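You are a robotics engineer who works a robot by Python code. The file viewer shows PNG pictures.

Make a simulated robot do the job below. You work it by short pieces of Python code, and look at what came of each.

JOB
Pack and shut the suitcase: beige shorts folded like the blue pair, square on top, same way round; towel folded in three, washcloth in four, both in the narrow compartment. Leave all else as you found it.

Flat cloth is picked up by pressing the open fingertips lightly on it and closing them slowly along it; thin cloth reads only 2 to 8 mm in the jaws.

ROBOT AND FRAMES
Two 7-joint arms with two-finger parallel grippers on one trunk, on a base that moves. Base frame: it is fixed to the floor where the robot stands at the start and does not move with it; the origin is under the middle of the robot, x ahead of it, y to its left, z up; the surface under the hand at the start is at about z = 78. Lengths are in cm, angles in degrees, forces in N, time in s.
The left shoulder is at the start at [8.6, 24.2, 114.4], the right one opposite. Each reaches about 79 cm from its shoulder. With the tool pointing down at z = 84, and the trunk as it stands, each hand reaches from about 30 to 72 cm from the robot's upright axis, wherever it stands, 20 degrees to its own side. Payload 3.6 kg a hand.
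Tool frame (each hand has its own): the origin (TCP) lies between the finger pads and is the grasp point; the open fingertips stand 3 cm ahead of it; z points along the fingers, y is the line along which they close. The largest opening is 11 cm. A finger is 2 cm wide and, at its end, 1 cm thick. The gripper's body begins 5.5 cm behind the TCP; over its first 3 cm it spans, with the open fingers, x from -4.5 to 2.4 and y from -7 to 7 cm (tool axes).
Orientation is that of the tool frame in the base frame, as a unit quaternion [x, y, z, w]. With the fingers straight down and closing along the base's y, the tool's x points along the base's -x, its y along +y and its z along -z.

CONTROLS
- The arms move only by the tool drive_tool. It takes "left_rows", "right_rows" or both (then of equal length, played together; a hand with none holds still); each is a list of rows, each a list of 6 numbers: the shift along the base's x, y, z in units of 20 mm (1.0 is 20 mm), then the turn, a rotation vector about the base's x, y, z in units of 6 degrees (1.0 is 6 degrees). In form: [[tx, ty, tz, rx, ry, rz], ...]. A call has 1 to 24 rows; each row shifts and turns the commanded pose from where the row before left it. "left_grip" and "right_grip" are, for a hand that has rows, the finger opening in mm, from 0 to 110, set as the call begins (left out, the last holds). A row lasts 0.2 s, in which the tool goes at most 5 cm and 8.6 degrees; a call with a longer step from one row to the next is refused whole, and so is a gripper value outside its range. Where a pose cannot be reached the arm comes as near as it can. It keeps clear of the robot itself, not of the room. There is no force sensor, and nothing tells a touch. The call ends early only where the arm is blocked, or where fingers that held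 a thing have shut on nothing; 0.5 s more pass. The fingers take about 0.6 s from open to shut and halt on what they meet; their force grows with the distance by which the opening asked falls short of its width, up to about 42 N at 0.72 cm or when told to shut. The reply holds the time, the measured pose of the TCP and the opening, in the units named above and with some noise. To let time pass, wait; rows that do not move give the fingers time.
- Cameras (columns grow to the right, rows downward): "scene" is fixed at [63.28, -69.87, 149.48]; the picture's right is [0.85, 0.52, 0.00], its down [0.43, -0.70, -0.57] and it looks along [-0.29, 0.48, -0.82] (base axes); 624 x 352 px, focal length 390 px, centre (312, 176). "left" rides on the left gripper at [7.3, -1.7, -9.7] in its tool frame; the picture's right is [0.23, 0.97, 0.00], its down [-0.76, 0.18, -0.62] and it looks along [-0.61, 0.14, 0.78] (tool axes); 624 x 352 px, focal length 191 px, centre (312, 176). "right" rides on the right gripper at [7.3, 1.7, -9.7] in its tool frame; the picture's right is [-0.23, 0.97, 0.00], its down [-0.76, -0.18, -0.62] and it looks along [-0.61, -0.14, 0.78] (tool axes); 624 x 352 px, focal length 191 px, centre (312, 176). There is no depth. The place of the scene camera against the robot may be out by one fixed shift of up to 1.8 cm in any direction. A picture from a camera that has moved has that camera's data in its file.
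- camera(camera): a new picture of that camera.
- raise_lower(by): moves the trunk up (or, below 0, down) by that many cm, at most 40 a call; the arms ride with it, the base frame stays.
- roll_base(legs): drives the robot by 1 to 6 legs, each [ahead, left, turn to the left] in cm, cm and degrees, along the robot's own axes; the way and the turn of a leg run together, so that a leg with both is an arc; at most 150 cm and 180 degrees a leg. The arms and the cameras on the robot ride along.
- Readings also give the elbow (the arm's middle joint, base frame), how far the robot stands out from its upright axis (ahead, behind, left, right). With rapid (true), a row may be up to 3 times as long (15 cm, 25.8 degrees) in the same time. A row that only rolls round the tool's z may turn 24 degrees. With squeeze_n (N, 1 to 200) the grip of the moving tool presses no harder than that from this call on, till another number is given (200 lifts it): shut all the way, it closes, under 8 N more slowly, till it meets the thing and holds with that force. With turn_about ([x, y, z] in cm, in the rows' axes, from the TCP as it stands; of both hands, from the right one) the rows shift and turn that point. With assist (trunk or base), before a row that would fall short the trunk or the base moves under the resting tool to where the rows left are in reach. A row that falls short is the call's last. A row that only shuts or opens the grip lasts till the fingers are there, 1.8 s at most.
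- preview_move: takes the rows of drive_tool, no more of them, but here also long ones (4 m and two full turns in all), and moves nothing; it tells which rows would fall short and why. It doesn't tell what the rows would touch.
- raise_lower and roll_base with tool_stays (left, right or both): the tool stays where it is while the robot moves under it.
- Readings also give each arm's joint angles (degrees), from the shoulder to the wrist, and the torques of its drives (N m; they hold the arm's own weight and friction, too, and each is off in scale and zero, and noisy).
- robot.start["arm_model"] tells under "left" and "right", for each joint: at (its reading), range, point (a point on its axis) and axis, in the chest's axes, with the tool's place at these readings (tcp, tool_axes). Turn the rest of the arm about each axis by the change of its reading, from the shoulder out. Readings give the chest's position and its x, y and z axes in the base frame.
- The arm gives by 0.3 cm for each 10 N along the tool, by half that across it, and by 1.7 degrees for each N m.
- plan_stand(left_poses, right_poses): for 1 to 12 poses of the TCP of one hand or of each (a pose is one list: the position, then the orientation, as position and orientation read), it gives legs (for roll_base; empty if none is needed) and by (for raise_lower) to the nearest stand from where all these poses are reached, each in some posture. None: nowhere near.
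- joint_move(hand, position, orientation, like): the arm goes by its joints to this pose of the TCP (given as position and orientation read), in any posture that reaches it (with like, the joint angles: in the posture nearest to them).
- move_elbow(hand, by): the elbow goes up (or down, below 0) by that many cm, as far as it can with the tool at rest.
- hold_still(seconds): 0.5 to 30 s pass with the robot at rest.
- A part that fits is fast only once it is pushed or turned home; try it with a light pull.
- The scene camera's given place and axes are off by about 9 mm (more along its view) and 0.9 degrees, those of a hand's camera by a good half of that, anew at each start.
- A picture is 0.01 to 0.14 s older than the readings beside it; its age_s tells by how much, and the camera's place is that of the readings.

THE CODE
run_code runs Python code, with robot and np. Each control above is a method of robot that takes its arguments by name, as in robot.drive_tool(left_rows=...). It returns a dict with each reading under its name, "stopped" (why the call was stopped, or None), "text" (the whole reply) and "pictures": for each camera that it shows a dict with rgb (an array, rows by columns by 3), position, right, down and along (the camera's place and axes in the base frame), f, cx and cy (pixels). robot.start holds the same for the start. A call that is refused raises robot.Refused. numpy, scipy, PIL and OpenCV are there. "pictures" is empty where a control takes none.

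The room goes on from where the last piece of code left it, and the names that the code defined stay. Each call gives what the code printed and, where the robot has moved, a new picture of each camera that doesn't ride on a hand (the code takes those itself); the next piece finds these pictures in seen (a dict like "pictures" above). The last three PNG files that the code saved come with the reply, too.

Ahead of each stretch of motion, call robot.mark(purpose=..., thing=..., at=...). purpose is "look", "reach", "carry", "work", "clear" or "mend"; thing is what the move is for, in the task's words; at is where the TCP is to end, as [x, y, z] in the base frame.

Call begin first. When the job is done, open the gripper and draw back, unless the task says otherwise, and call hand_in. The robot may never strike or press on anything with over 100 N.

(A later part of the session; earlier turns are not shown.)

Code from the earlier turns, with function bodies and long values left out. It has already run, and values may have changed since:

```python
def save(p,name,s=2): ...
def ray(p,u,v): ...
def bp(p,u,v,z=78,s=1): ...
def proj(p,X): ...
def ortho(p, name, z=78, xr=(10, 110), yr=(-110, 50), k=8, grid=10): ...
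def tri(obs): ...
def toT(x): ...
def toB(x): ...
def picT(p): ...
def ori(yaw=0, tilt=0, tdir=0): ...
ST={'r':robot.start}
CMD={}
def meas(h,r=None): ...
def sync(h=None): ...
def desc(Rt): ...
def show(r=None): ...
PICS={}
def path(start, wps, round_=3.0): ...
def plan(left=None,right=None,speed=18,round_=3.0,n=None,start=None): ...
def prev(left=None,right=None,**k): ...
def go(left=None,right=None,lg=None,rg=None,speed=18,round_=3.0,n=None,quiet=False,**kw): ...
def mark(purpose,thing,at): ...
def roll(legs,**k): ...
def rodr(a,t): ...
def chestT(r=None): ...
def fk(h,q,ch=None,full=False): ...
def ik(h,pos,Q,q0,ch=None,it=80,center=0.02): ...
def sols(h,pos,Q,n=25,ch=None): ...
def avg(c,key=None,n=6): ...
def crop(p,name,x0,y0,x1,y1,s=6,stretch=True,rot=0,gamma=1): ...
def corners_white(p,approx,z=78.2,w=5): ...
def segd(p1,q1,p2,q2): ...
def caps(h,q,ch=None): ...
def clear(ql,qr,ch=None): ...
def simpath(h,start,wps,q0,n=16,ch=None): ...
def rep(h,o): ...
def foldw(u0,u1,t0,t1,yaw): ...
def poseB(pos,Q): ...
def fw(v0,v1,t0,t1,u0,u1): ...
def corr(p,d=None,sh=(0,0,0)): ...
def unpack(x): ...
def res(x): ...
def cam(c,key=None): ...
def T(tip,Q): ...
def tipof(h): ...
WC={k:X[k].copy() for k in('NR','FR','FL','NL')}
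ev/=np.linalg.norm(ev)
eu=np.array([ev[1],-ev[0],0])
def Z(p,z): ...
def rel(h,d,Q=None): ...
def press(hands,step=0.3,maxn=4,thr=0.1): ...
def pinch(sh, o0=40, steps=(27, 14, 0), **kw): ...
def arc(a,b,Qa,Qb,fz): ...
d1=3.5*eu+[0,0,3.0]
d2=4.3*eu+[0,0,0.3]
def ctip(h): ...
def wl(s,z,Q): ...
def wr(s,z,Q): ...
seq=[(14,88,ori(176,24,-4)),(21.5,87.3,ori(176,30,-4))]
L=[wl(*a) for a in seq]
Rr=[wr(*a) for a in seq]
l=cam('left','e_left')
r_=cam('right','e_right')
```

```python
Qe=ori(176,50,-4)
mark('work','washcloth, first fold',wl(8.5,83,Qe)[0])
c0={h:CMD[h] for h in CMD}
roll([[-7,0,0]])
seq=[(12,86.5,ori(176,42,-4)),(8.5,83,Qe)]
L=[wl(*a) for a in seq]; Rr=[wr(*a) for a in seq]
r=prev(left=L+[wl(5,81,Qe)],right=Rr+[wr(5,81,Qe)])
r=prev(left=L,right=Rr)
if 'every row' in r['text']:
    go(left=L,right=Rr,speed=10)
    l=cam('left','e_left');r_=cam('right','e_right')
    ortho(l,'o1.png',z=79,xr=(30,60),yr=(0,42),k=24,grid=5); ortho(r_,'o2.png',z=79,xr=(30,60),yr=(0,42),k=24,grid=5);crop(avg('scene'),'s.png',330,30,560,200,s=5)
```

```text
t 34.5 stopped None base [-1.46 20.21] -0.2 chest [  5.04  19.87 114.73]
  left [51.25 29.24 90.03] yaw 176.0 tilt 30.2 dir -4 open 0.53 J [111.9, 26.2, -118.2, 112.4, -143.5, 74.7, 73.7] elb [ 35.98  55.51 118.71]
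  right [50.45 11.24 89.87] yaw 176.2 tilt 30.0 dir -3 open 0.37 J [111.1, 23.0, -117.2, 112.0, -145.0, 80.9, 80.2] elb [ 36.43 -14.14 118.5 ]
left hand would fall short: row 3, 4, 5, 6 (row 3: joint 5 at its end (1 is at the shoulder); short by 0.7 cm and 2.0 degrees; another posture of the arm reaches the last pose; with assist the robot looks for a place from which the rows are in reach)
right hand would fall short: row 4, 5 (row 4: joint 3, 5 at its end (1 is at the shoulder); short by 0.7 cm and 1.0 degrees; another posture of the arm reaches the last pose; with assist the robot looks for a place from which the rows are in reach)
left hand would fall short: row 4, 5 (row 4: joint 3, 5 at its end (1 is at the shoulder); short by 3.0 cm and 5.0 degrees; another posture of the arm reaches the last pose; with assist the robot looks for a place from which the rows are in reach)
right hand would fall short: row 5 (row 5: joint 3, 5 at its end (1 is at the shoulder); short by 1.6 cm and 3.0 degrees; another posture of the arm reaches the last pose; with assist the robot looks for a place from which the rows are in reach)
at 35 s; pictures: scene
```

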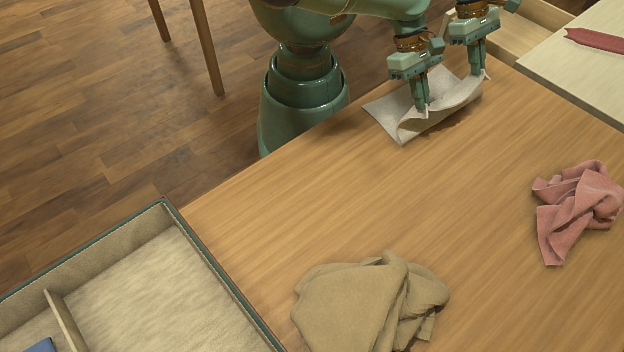

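```python
for te in(46,43,40,37,34):
    Qe=ori(176,te,-4)
    seq=[(12,86.5,ori(176,(30+te)/2,-4)),(8.5,83,Qe),(6,81,Qe)]
    print(te); r=prev(left=[wl(*a) for a in seq],right=[wr(*a) for a in seq],speed=10)
c,C=chestT()
for back,dz in[(0,0),(6,0),(12,0),(0,8),(0,-8),(6,-8)]:
    for te in(50,60):
        q,e,el=ik('left',*wl(6,81,ori(176,te,-4)),ST['r']['left_joint angles'],(c+[-back,0,dz],C)); print(back,dz,te,np.round(q),round(e,2))
```

```text
46
left hand would fall short: row 5, 6, 7 (row 5: joint 3, 5 at its end (1 is at the shoulder); short by 1.6 cm and 3.0 degrees; another posture of the arm reaches the last pose; with assist the robot looks for a place from which the rows are in reach)
right hand would fall short: row 7 (row 7: joint 3, 5 at its end (1 is at the shoulder); short by 2.0 cm and 0.0 degrees; another posture of the arm reaches the last pose; with assist the robot looks for a place from which the rows are in reach)
43
left hand would fall short: row 5, 6, 7 (row 5: joint 3, 5 at its end (1 is at the shoulder); short by 0.9 cm and 1.0 degrees; another posture of the arm reaches the last pose; with assist the robot looks for a place from which the rows are in reach)
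40
left hand would fall short: row 5, 6 (row 5: joint 3, 5 at its end (1 is at the shoulder); short by 1.1 cm and 1.0 degrees; another posture of the arm reaches the last pose; with assist the robot looks for a place from which the rows are in reach)
37
left hand would fall short: row 6 (row 6: joint 3, 5 at its end (1 is at the shoulder); short by 0.9 cm and 0.0 degrees; another posture of the arm reaches the last pose; with assist the robot looks for a place from which the rows are in reach)
34
every row is in reach
0 0 50 [ 123.  -15. -147.  131. -164.   84.  148.] 10.09
0 0 60 [ 122.  -23. -147.  130. -164.   94.  159.] 14.23
6 0 50 [ 120.   -1. -147.  121. -164.   76.  134.] 8.16
6 0 60 [ 122.  -20. -147.  123. -164.   85.  153.] 16.74
12 0 50 [ 115.    7. -147.  109. -164.   67.  123.] 6.17
12 0 60 [ 117.   -6. -147.  111. -164.   76.  140.] 13.9
0 8 50 [ 110.  -19. -147.  120. -164.   84.  151.] 17.05
0 8 60 [ 108.  -23. -147.  119. -164.   95.  156.] 20.52
0 -8 50 [ 135.   -3. -147.  139. -164.   83.  136.] 5.12
0 -8 60 [ 138.  -23. -147.  140. -164.   89.  160.] 8.18
6 -8 50 [ 128.   12. -143.  128. -164.   78.  117.] 5.75
6 -8 60 [ 134.  -11. -147.  131. -164.   83.  146.] 9.28
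at 35 s; pictures: scene
```

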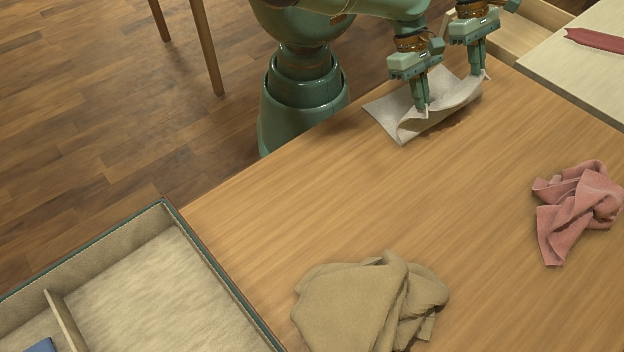

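```python
Qe=ori(176,35,-4)
seq=[(11.5,86,Qe),(8.8,83,Qe)]
go(left=[wl(*a) for a in seq],right=[wr(*a) for a in seq],speed=10)
def look_w():
    l=cam('left','e_left');r_=cam('right','e_right')
    ortho(l,'o1.png',z=79,xr=(30,60),yr=(0,42),k=24,grid=5); ortho(r_,'o2.png',z=79,xr=(30,60),yr=(0,42),k=24,grid=5);crop(avg('scene'),'s.png',330,30,560,200,s=5)
look_w()
```

```text
t 36.2 stopped None base [-1.46 20.21] -0.2 chest [  5.21  19.9  114.62]
  left [45.59 30.17 85.35] yaw 175.8 tilt 35.0 dir -4 open 0.53 J [110.0, 24.5, -128.3, 124.3, -164.1, 79.4, 92.9] elb [ 36.43  54.81 117.21]
  right [44.59 12.12 85.42] yaw 176.1 tilt 34.7 dir -4 open 0.37 J [106.8, 18.0, -123.5, 121.6, -162.8, 90.4, 95.4] elb [ 37.46 -11.67 115.9 ]
at 36 s; pictures: scene, o1.png, o2.png, s.png
```

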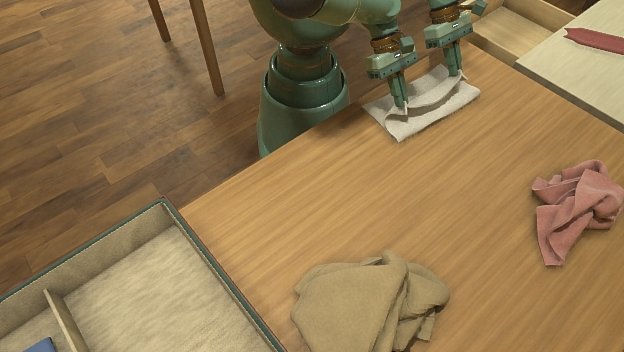

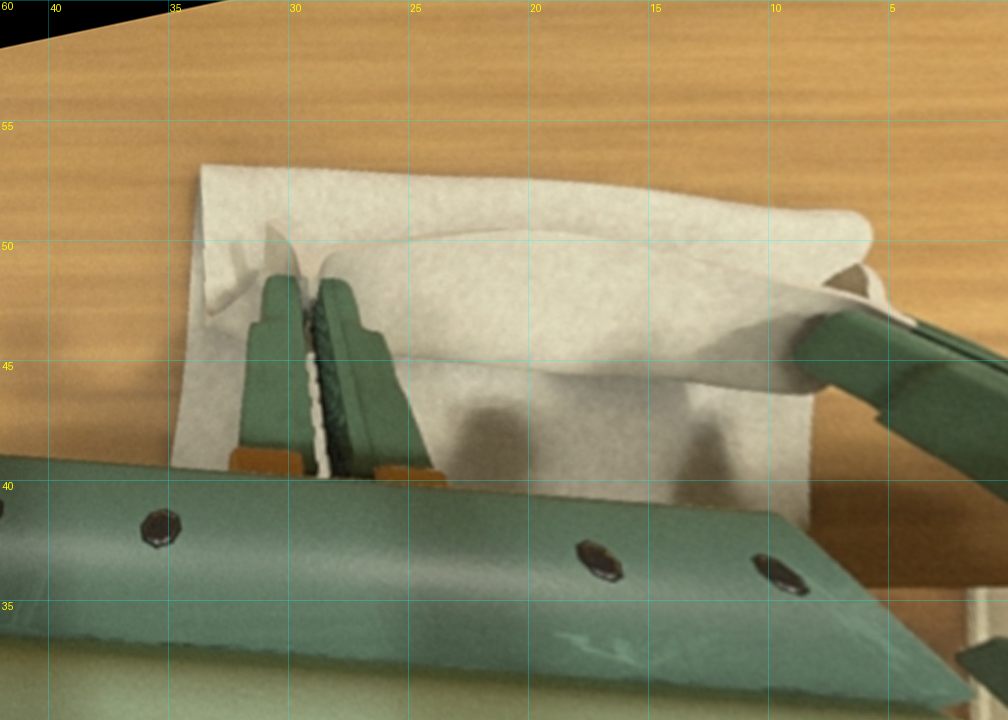

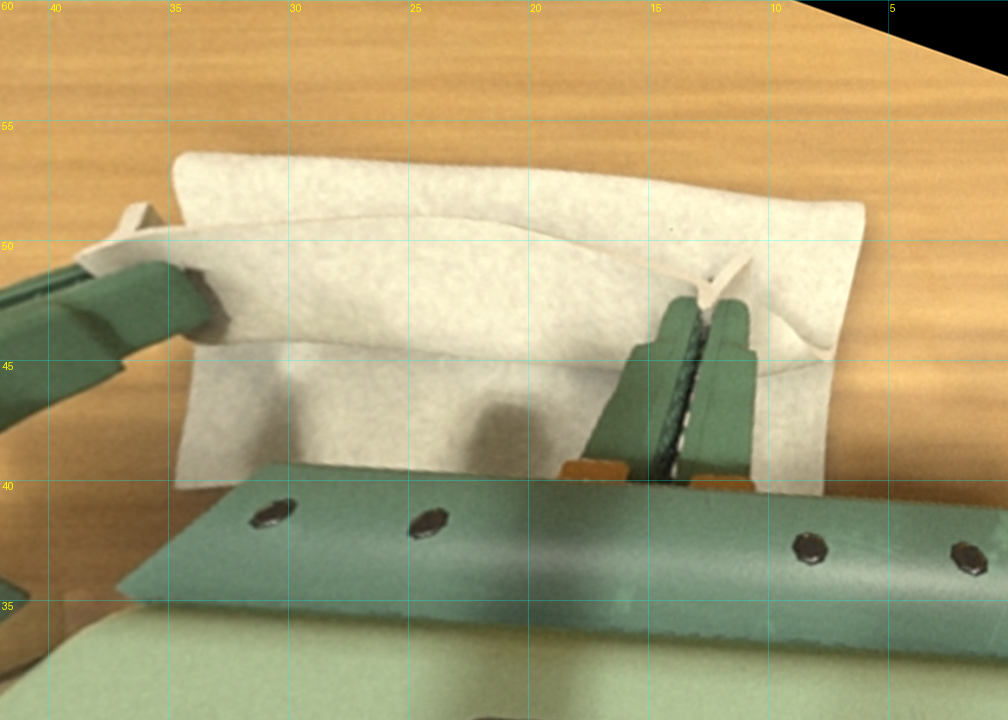

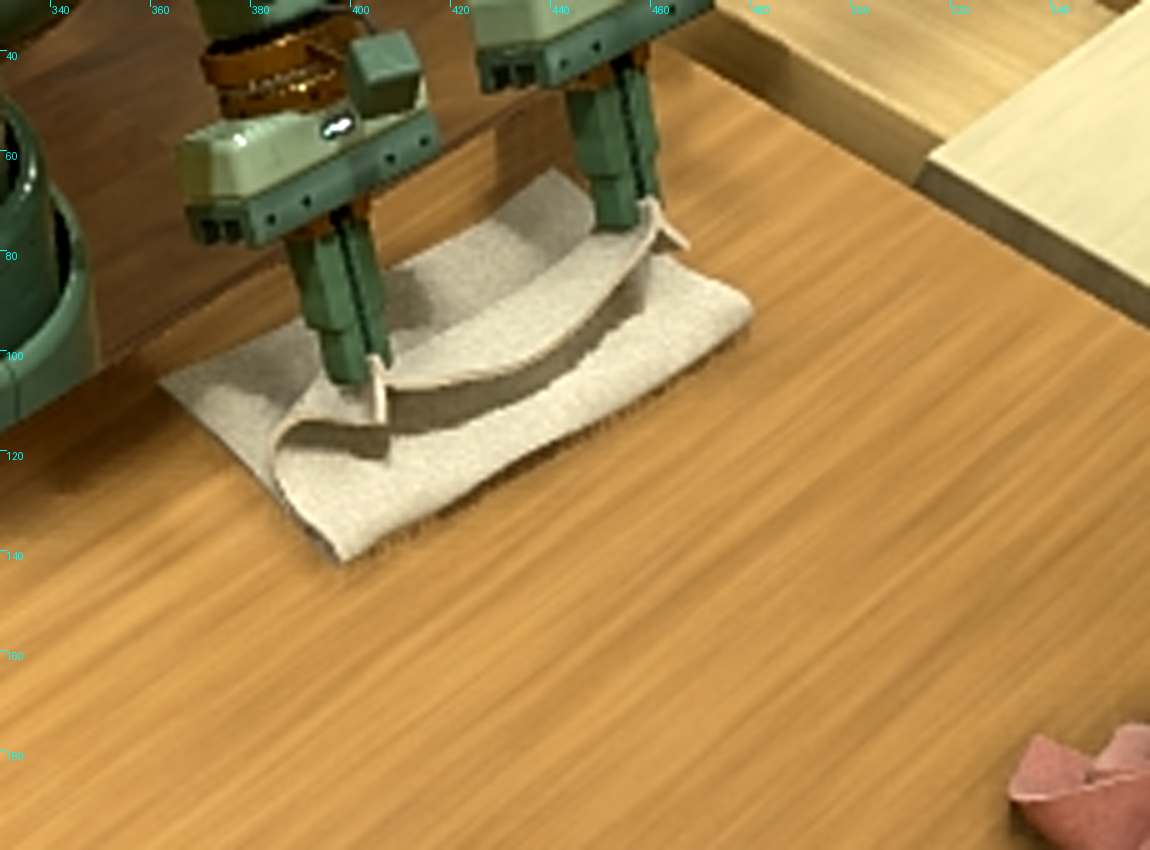

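```python
Qe=ori(176,34,-4)
go(left=[wl(6.2,81.3,Qe)],right=[wr(6.2,81.3,Qe)],speed=7)
look_w()
```

```text
t 37.4 stopped None base [-1.46 20.21] -0.2 chest [  5.09  19.88 114.84]
  left [43.01 30.25 83.77] yaw 175.8 tilt 33.9 dir -4 open 0.53 J [116.7, 14.6, -140.4, 126.8, -164.0, 72.5, 111.0] elb [ 37.14  50.08 120.8 ]
  right [42.06 12.27 83.74] yaw 176.0 tilt 34.2 dir -4 open 0.37 J [107.5, 13.9, -128.7, 123.8, -164.4, 89.5, 103.7] elb [ 37.8   -9.65 116.39]
at 37 s; pictures: scene, o1.png, o2.png, s.png
```

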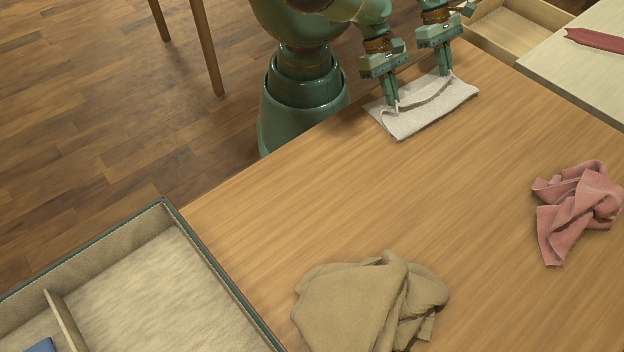

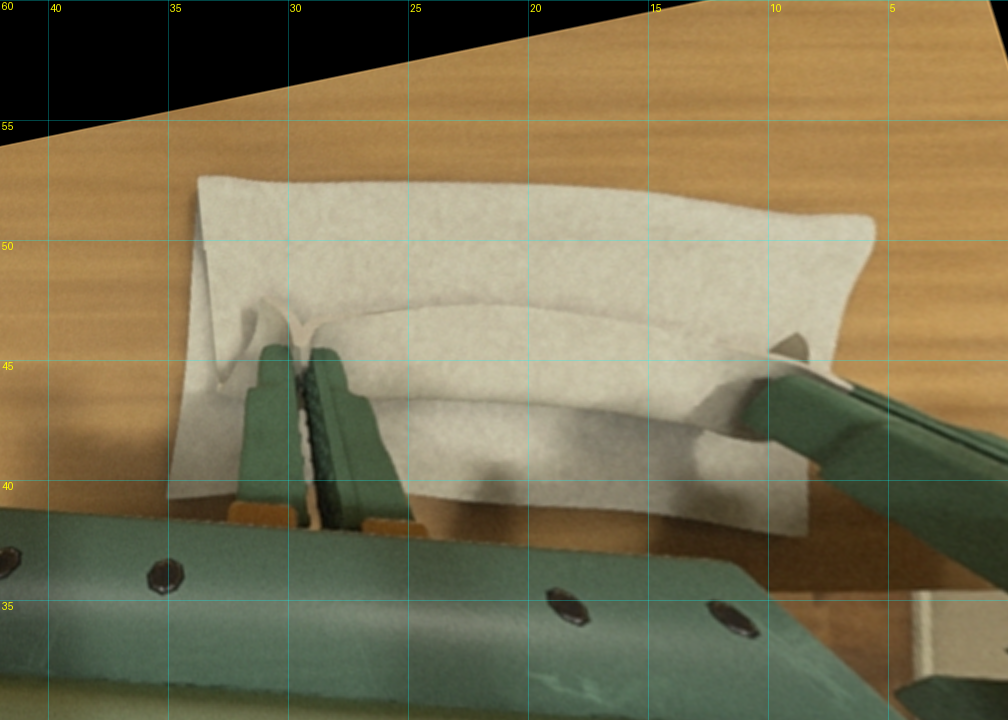

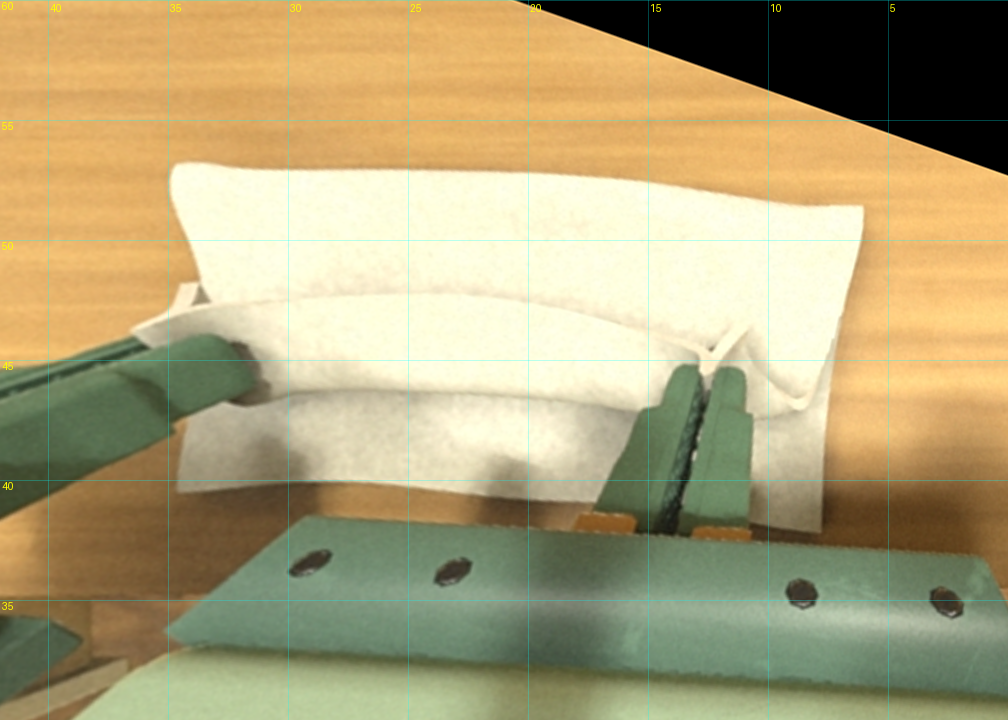

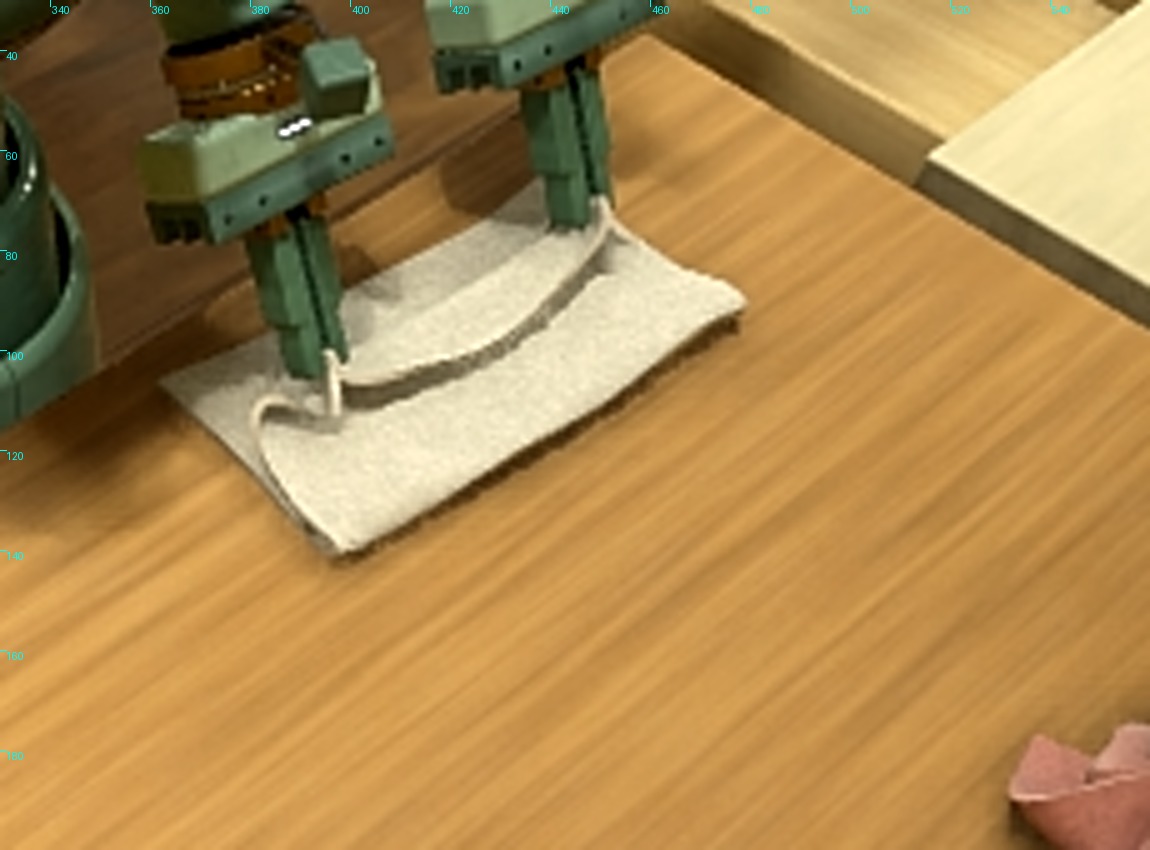

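```python
mark('clear','washcloth',CMD['left'][0]+4*ev+[0,0,10])
Qv=ori(176,15,-4)
go(left=rel('left',1.5*ev+[0,0,0.3])+rel('left',3.5*ev+[0,0,4])+rel('left',4*ev+[2,0,10],Qv),right=rel('right',-1.5*ev+[0,0,.3])+rel('right',-3.5*ev+[0,0,4])+rel('right',-4*ev+[2,0,10],Qv),lg=50,rg=50,speed=10,round_=1)
look_w()
```

```text
t 39.9 stopped None base [-1.46 20.21] -0.2 chest [  5.14  19.87 114.7 ]
  left [45.28 34.2  93.76] yaw 175.9 tilt 14.8 dir -4 open 5.01 J [129.2, 32.3, -127.7, 121.1, -113.9, 67.0, 64.3] elb [ 32.2   58.73 125.89]
  right [43.8   8.32 93.76] yaw 176.1 tilt 15.2 dir -3 open 5.06 J [122.0, 29.8, -118.0, 121.8, -121.4, 78.9, 73.9] elb [ 33.91 -17.59 123.4 ]
at 40 s; pictures: scene, o1.png, o2.png, s.png
```

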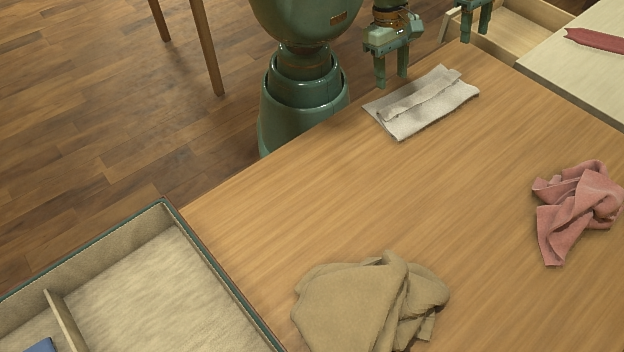

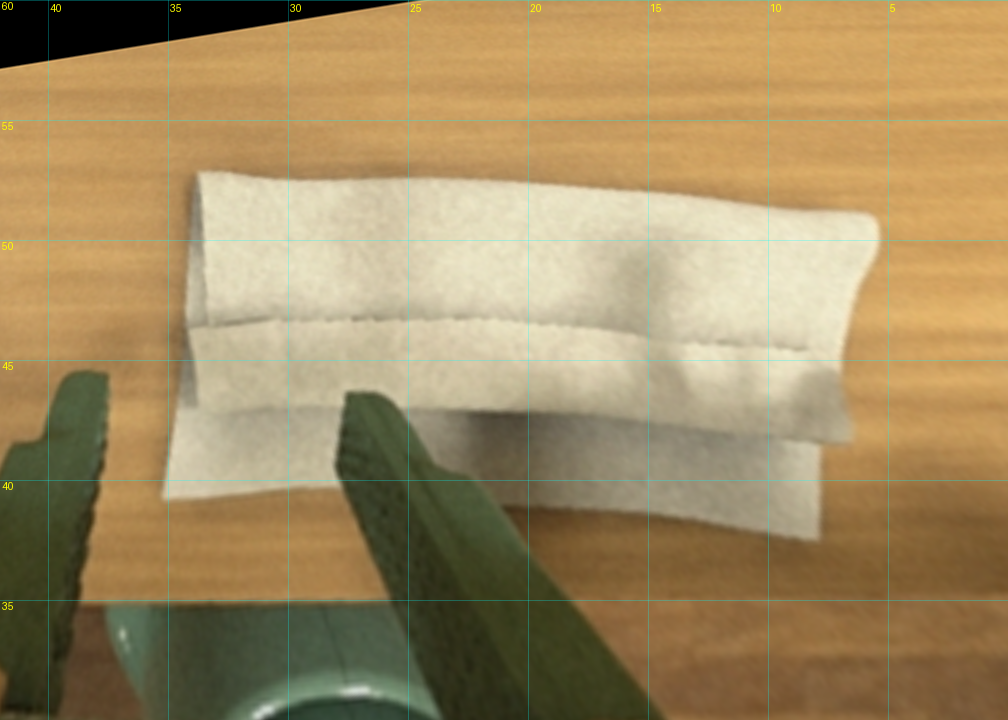

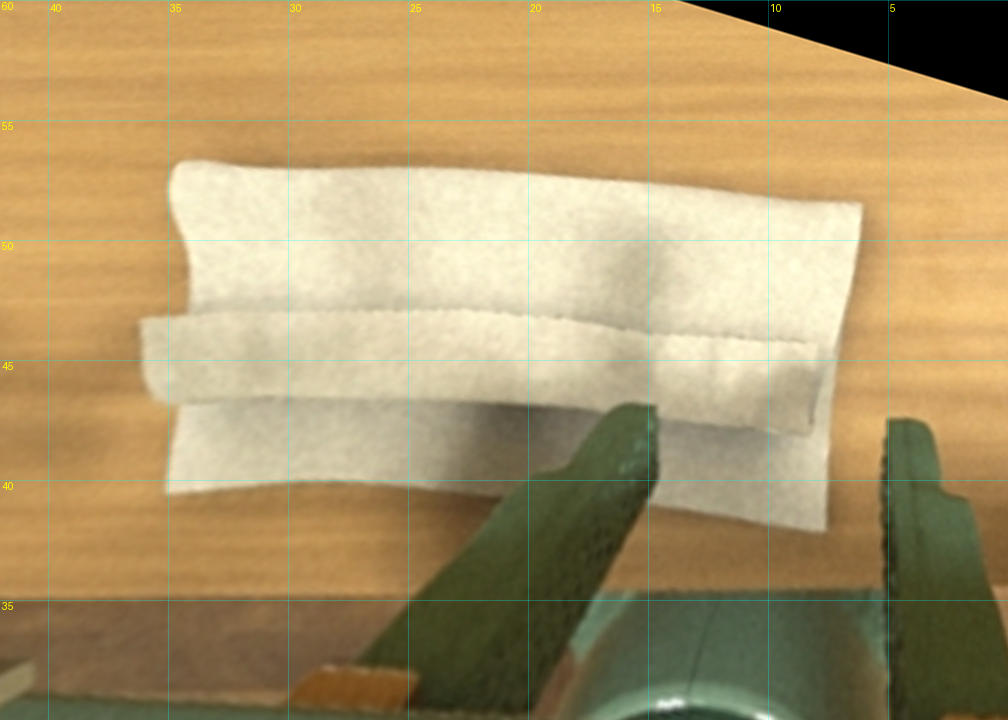

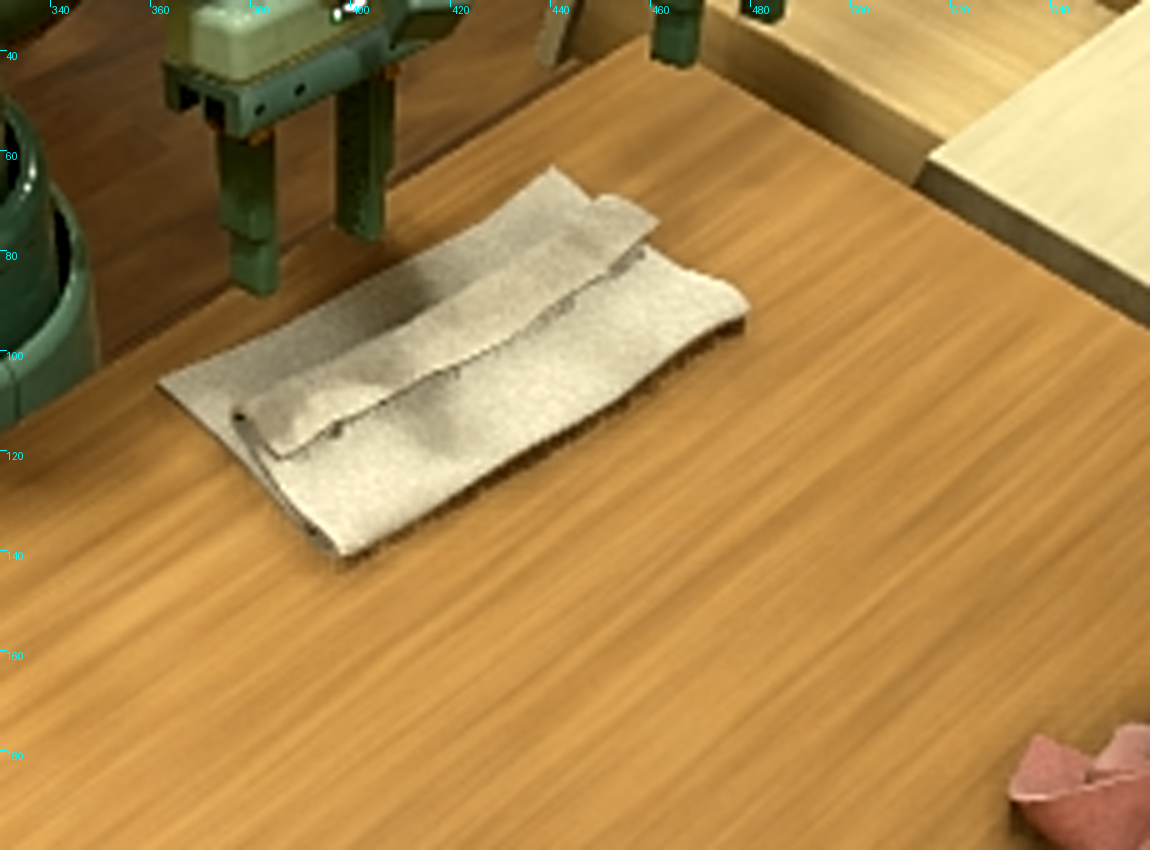

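```python
l=avg('left','f_left'); r_=avg('right','f_right'); s=avg('scene','f_scene')
crop(l,'l.png',290,30,560,200,s=5); crop(r_,'r.png',70,30,340,200,s=5)
```

```text
at 40 s; pictures: l.png, r.png
```

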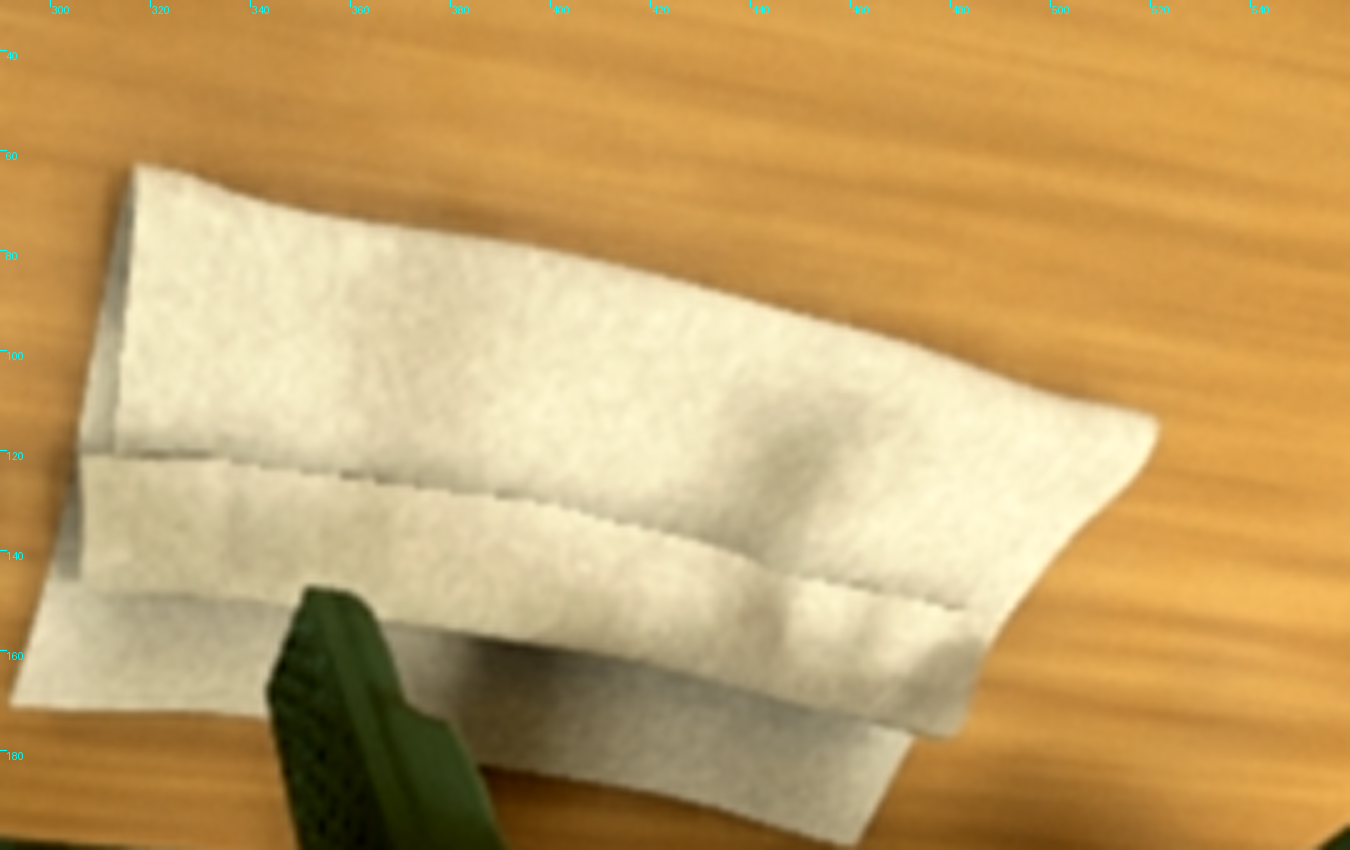

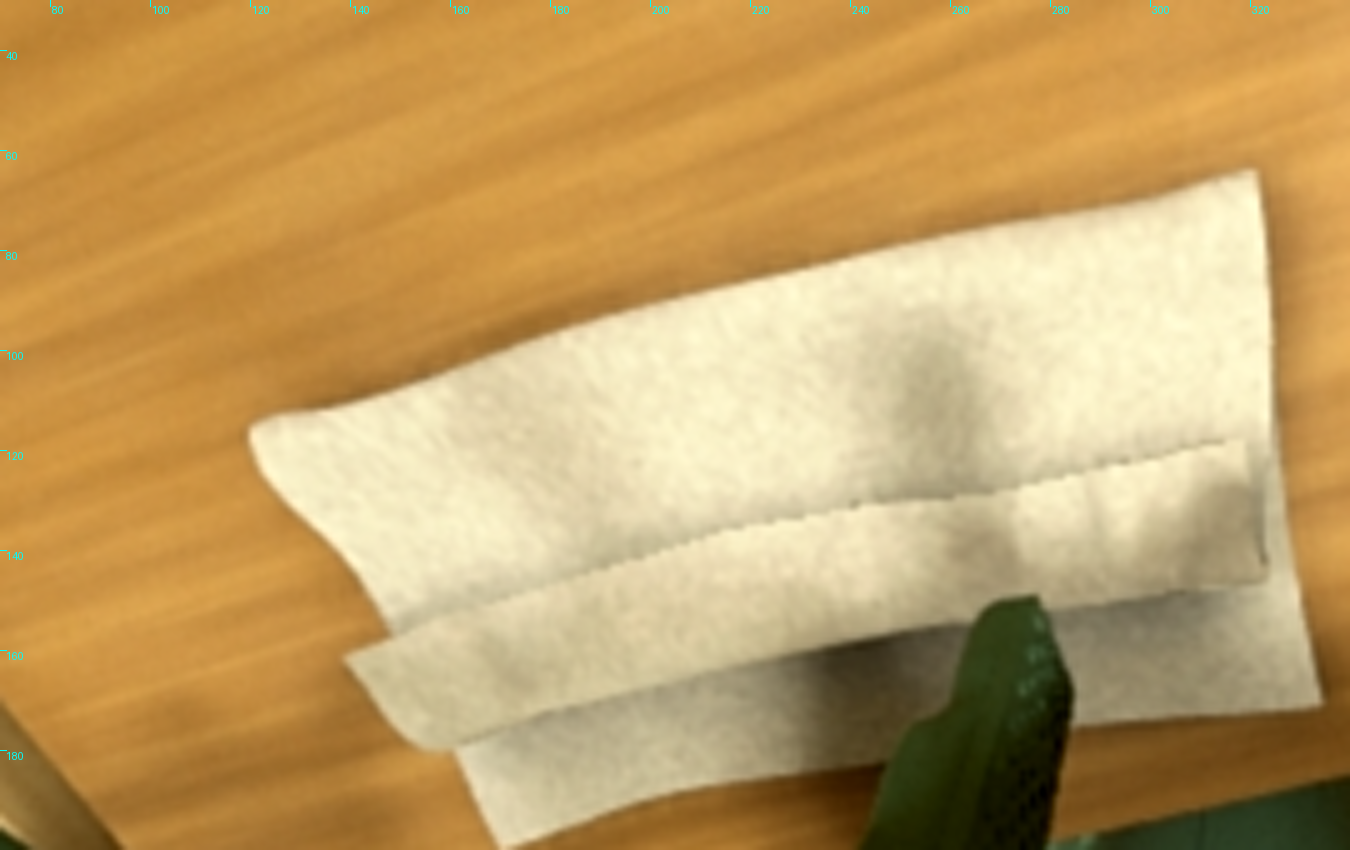

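```python
for n,a,b in[('flapL',(306.3,121),(139,162)),('NL',(292.5,171),(170,199.5)),('flapR',(484,152),(318.5,117.5)),('NR',(461,199),(334.5,171)),('loopL',(306,142),(150,176)),('loopR',(483,174),(322,142)),('creaseL',(317,66),(120,117)),('creaseR',(521,116),(321.5,67))]:
    print(n,tri([(l,*a),(r_,*b)]))
Qs=ori(176,10,176)
def tl_(s,dv,z,Q): return T(Z(WC['NL']-dv*ev+s*eu,z),Q)
def tr_(s,dv,z,Q): return T(Z(WC['NR']+dv*ev+s*eu,z),Q)
L=[tl_(9.5,5.5,83,Qs),tl_(9.3,5.5,79.1,Qs),tl_(-0.5,5.5,79.0,Qs)]; Rr=[tr_(9.5,5.5,83,Qs),tr_(9.5,5.5,79.3,Qs),tr_(-0.5,5.5,79.2,Qs)]
r=prev(left=L,right=Rr)
```

```text
flapL (array([46.63, 34.21, 80.72]), [array([ 0.2, -0.9]), array([0.3, 0.7])])
NL (array([39.38, 35.16, 78.98]), [array([ 0.2, -1.1]), array([0.1, 1. ])])
flapR (array([45.54,  7.95, 78.8 ]), [array([ 0.4, -0.9]), array([0.2, 1.1])])
NR (array([37.58,  7.64, 78.71]), [array([ 0.1, -0.8]), array([0.2, 0.9])])
loopL (array([44.22, 33.91, 80.77]), [array([ 0.3, -1.6]), array([0.4, 1.3])])
loopR (array([42.69,  8.2 , 80.47]), [array([ 0.2, -0.6]), array([0.1, 0.7])])
creaseL (array([52.69, 33.75, 79.81]), [array([ 0.5, -2.4]), array([1.2, 1.8])])
creaseR (array([50.97,  6.12, 79.47]), [array([ 0.9, -1.3]), array([0.3, 1.6])])
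every row is in reach
at 40 s; pictures: scene
```

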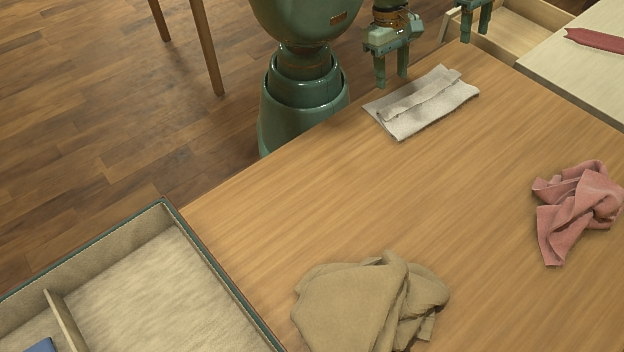

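```python
Qs=ori(176,2,-4)
L=[tl_(9.6,5.5,83,Qs),tl_(9.4,5.5,78.85,Qs),tl_(4.5,5.5,78.85,Qs)]; Rr=[tr_(9.8,5.5,83,Qs),tr_(9.7,5.5,79.0,Qs),tr_(4.5,5.5,79.0,Qs)]
mark('mend','washcloth, brush the flap over',L[-1][0])
go(left=L,right=Rr,lg=60,rg=60,speed=10,round_=0.6)
look_w()
```

```text
t 42.5 stopped None base [-1.46 20.21] -0.2 chest [  5.12  19.89 114.75]
  left [43.04 29.86 81.84] yaw 176.0 tilt 1.9 dir -6 open 6.03 J [110.9, 20.3, -128.8, 107.2, -109.8, 62.4, 64.4] elb [ 36.98  52.68 117.89]
  right [42.06 12.87 82.02] yaw 176.0 tilt 2.0 dir -6 open 5.96 J [104.6, 18.9, -119.9, 106.3, -117.1, 72.5, 72.4] elb [ 37.27 -12.05 115.  ]
at 42 s; pictures: scene, o1.png, o2.png, s.png
```

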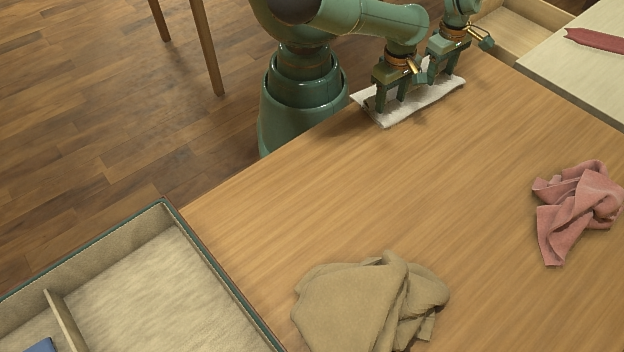

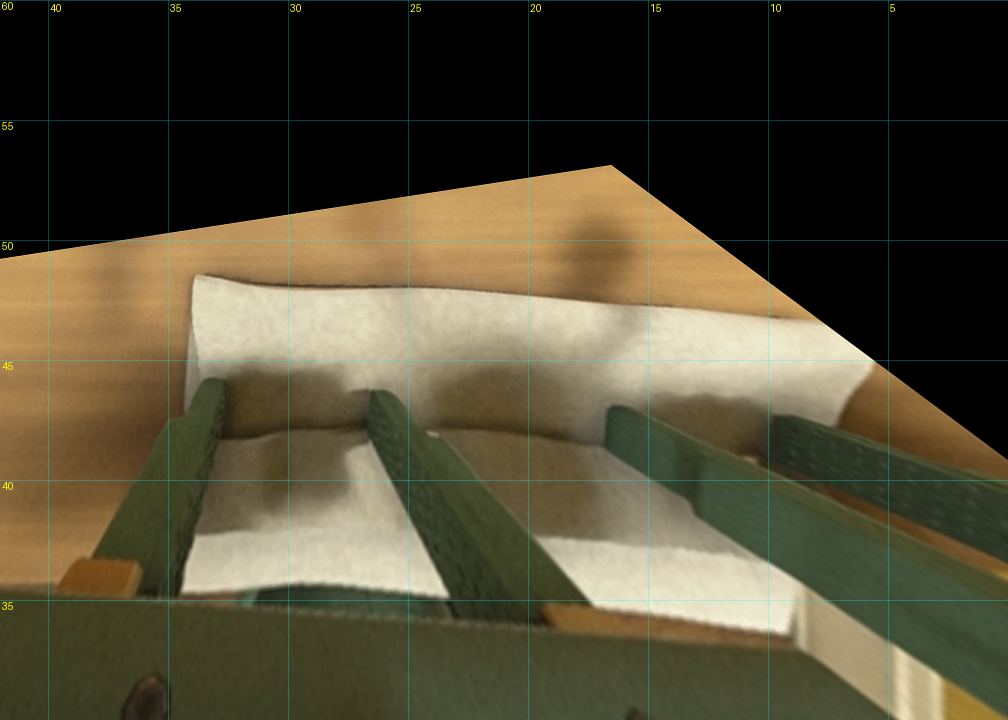

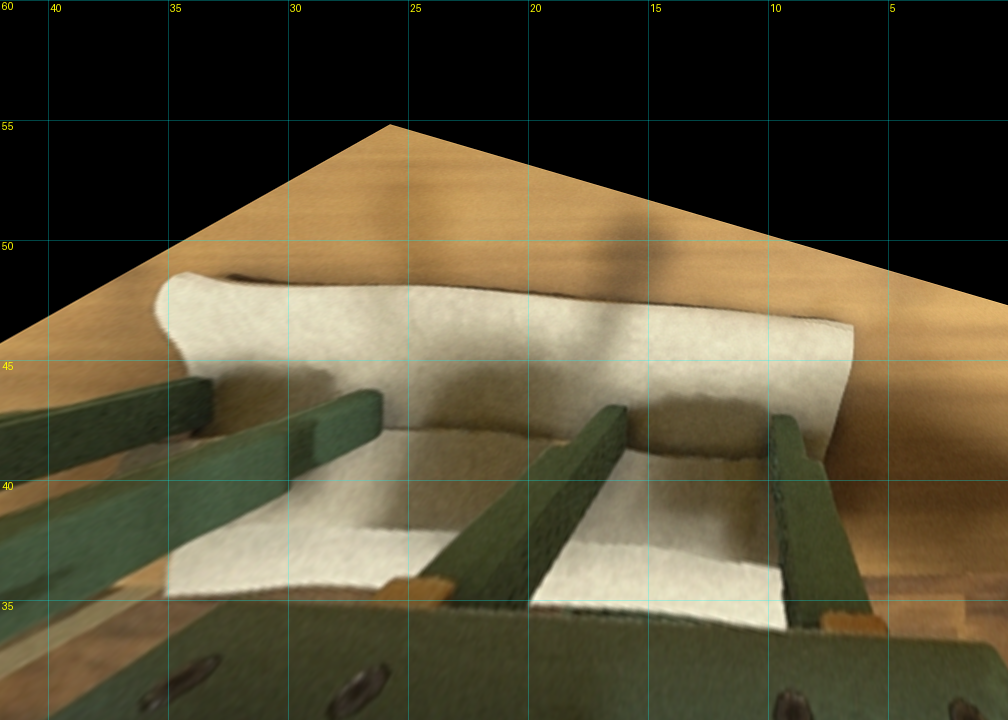

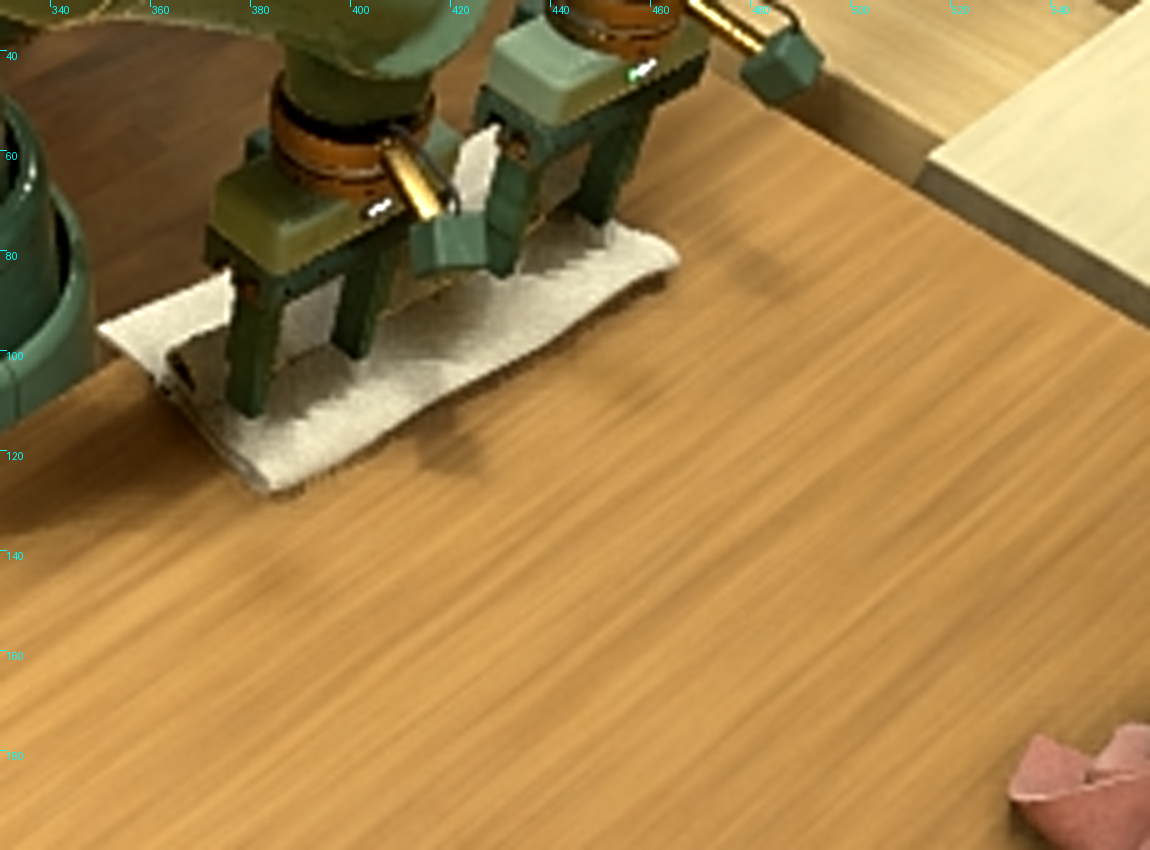

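```python
mark('mend','washcloth, slide back from the edge',CMD['left'][0]+9*eu)
press(['left','right'],0.25,3,thr=0.1)
go(left=rel('left',9*eu),right=rel('right',9*eu),speed=10)
print(tipof('left'),ctip('left'),tipof('right'),ctip('right'))
def look_w(xr=(33,63),yr=(0,42),z=79):
    l=cam('left','e_left');r_=cam('right','e_right')
    ortho(l,'o1.png',z=z,xr=xr,yr=yr,k=24,grid=5); ortho(r_,'o2.png',z=z,xr=xr,yr=yr,k=24,grid=5);crop(avg('scene','e_scene'),'s.png',330,30,560,200,s=5)
look_w()
```

```text
left tip [43.14 29.82 78.69] dz 0.09 [13.7, 0.53, 4.33, -0.77, 0.11, -0.09, -0.13]
right tip [42.18 12.84 78.95] dz 0.20 [11.4, -0.22, 5.16, 0.18, 0.17, 0.07, -0.07]
left tip [43.14 29.82 78.61] dz 0.26 [12.81, 0.3, 4.1, -0.74, 0.0, -0.18, -0.09]
t 45.1 stopped None base [-1.47 20.22] -0.2 chest [  5.05  19.88 114.76]
  left [51.95 29.14 81.63] yaw 176.0 tilt 1.6 dir -9 open 6.03 J [106.2, 15.2, -125.4, 83.2, -98.7, 66.0, 42.2] elb [ 37.87  49.82 115.7 ]
  right [50.97 12.22 81.83] yaw 176.0 tilt 1.8 dir -4 open 5.96 J [102.2, 15.6, -118.1, 84.3, -107.6, 73.2, 51.6] elb [ 37.71 -10.32 113.9 ]
[52.03 29.12 78.63] [52.09 29.15 78.35] [51.07 12.22 78.83] [51.01 12.17 78.75]
at 45 s; pictures: scene, o1.png, o2.png, s.png
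```

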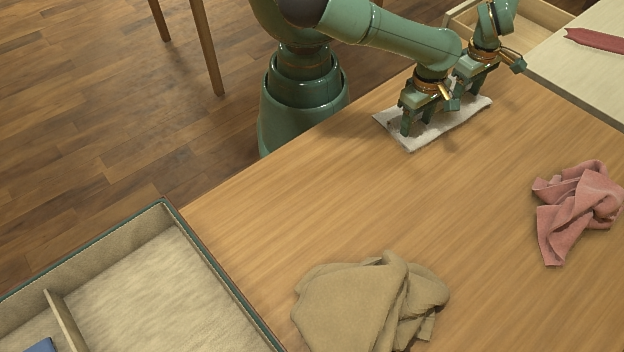

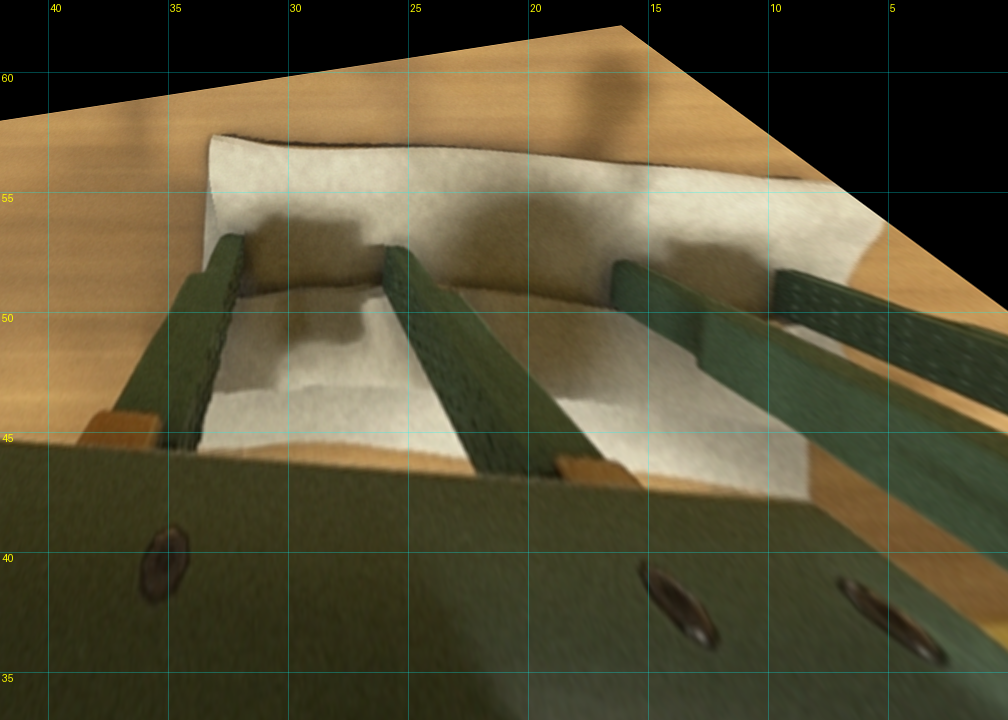

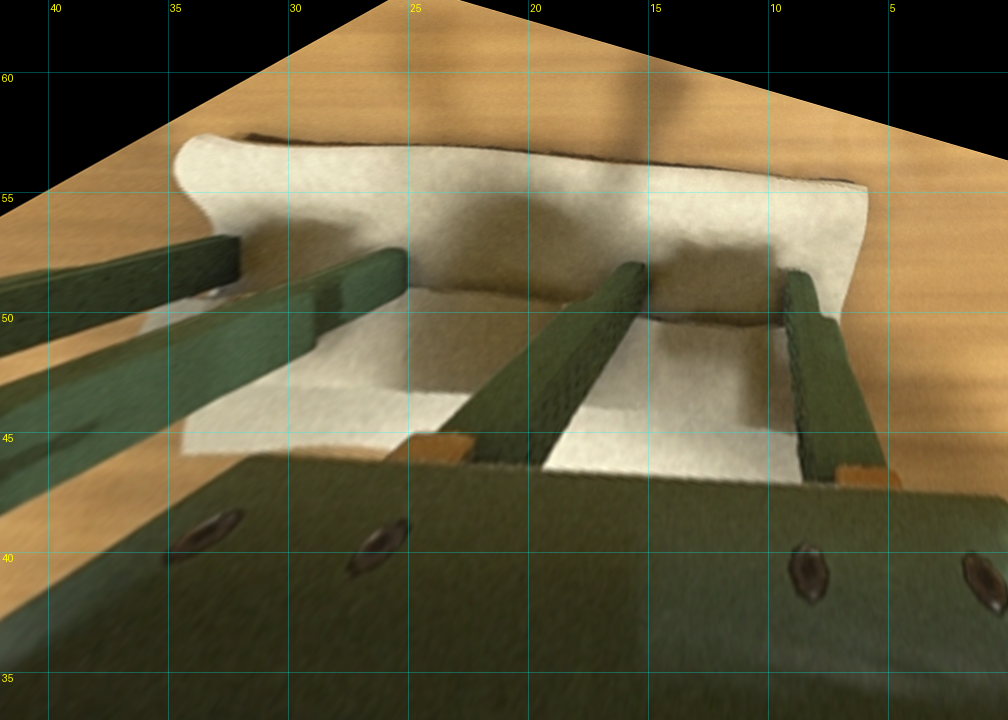

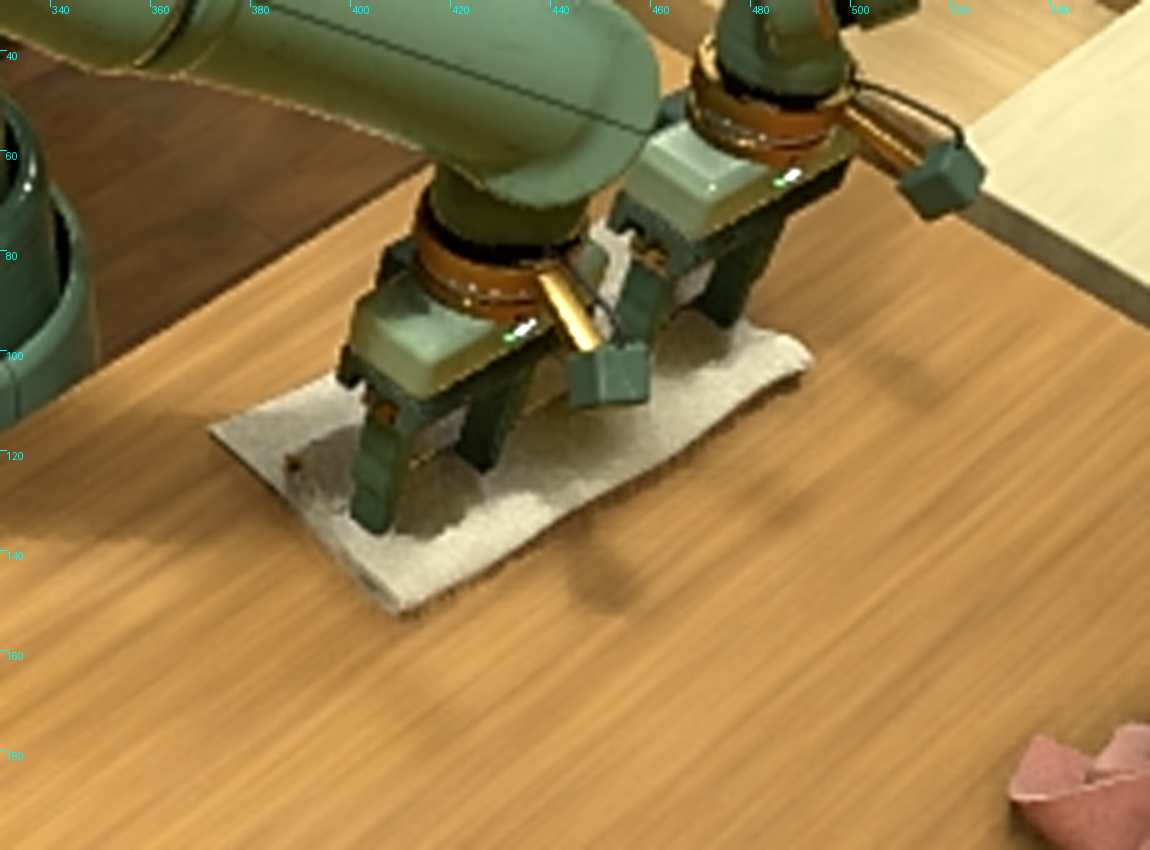

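```python
mark('mend','washcloth, brush the flap over',CMD['left'][0]-4.5*eu)
go(right=rel('right',[0,0,-0.15]),left=rel('left',[0,0,0.75]),n=1,quiet=True)
go(left=rel('left',-4.5*eu),speed=6)
print(tipof('left'),ctip('left'),tipof('right'),ctip('right'))
look_w()
```

```text
t 47.7 stopped None base [-1.46 20.21] -0.2 chest [  5.1   19.86 114.73]
  left [47.61 29.44 82.07] yaw 176.0 tilt 1.9 dir -3 open 6.03 J [109.9, 17.8, -127.7, 96.1, -103.0, 63.3, 53.6] elb [ 37.43  51.36 117.49]
  right [50.95 12.23 81.77] yaw 176.1 tilt 1.8 dir -4 open 5.96 J [102.2, 15.6, -118.1, 84.5, -107.8, 73.1, 51.8] elb [ 37.71 -10.32 113.81]
[47.71 29.44 79.07] [47.6  29.46 79.1 ] [51.04 12.22 78.77] [51.01 12.17 78.6 ]
at 48 s; pictures: scene, o1.png, o2.png, s.png
```

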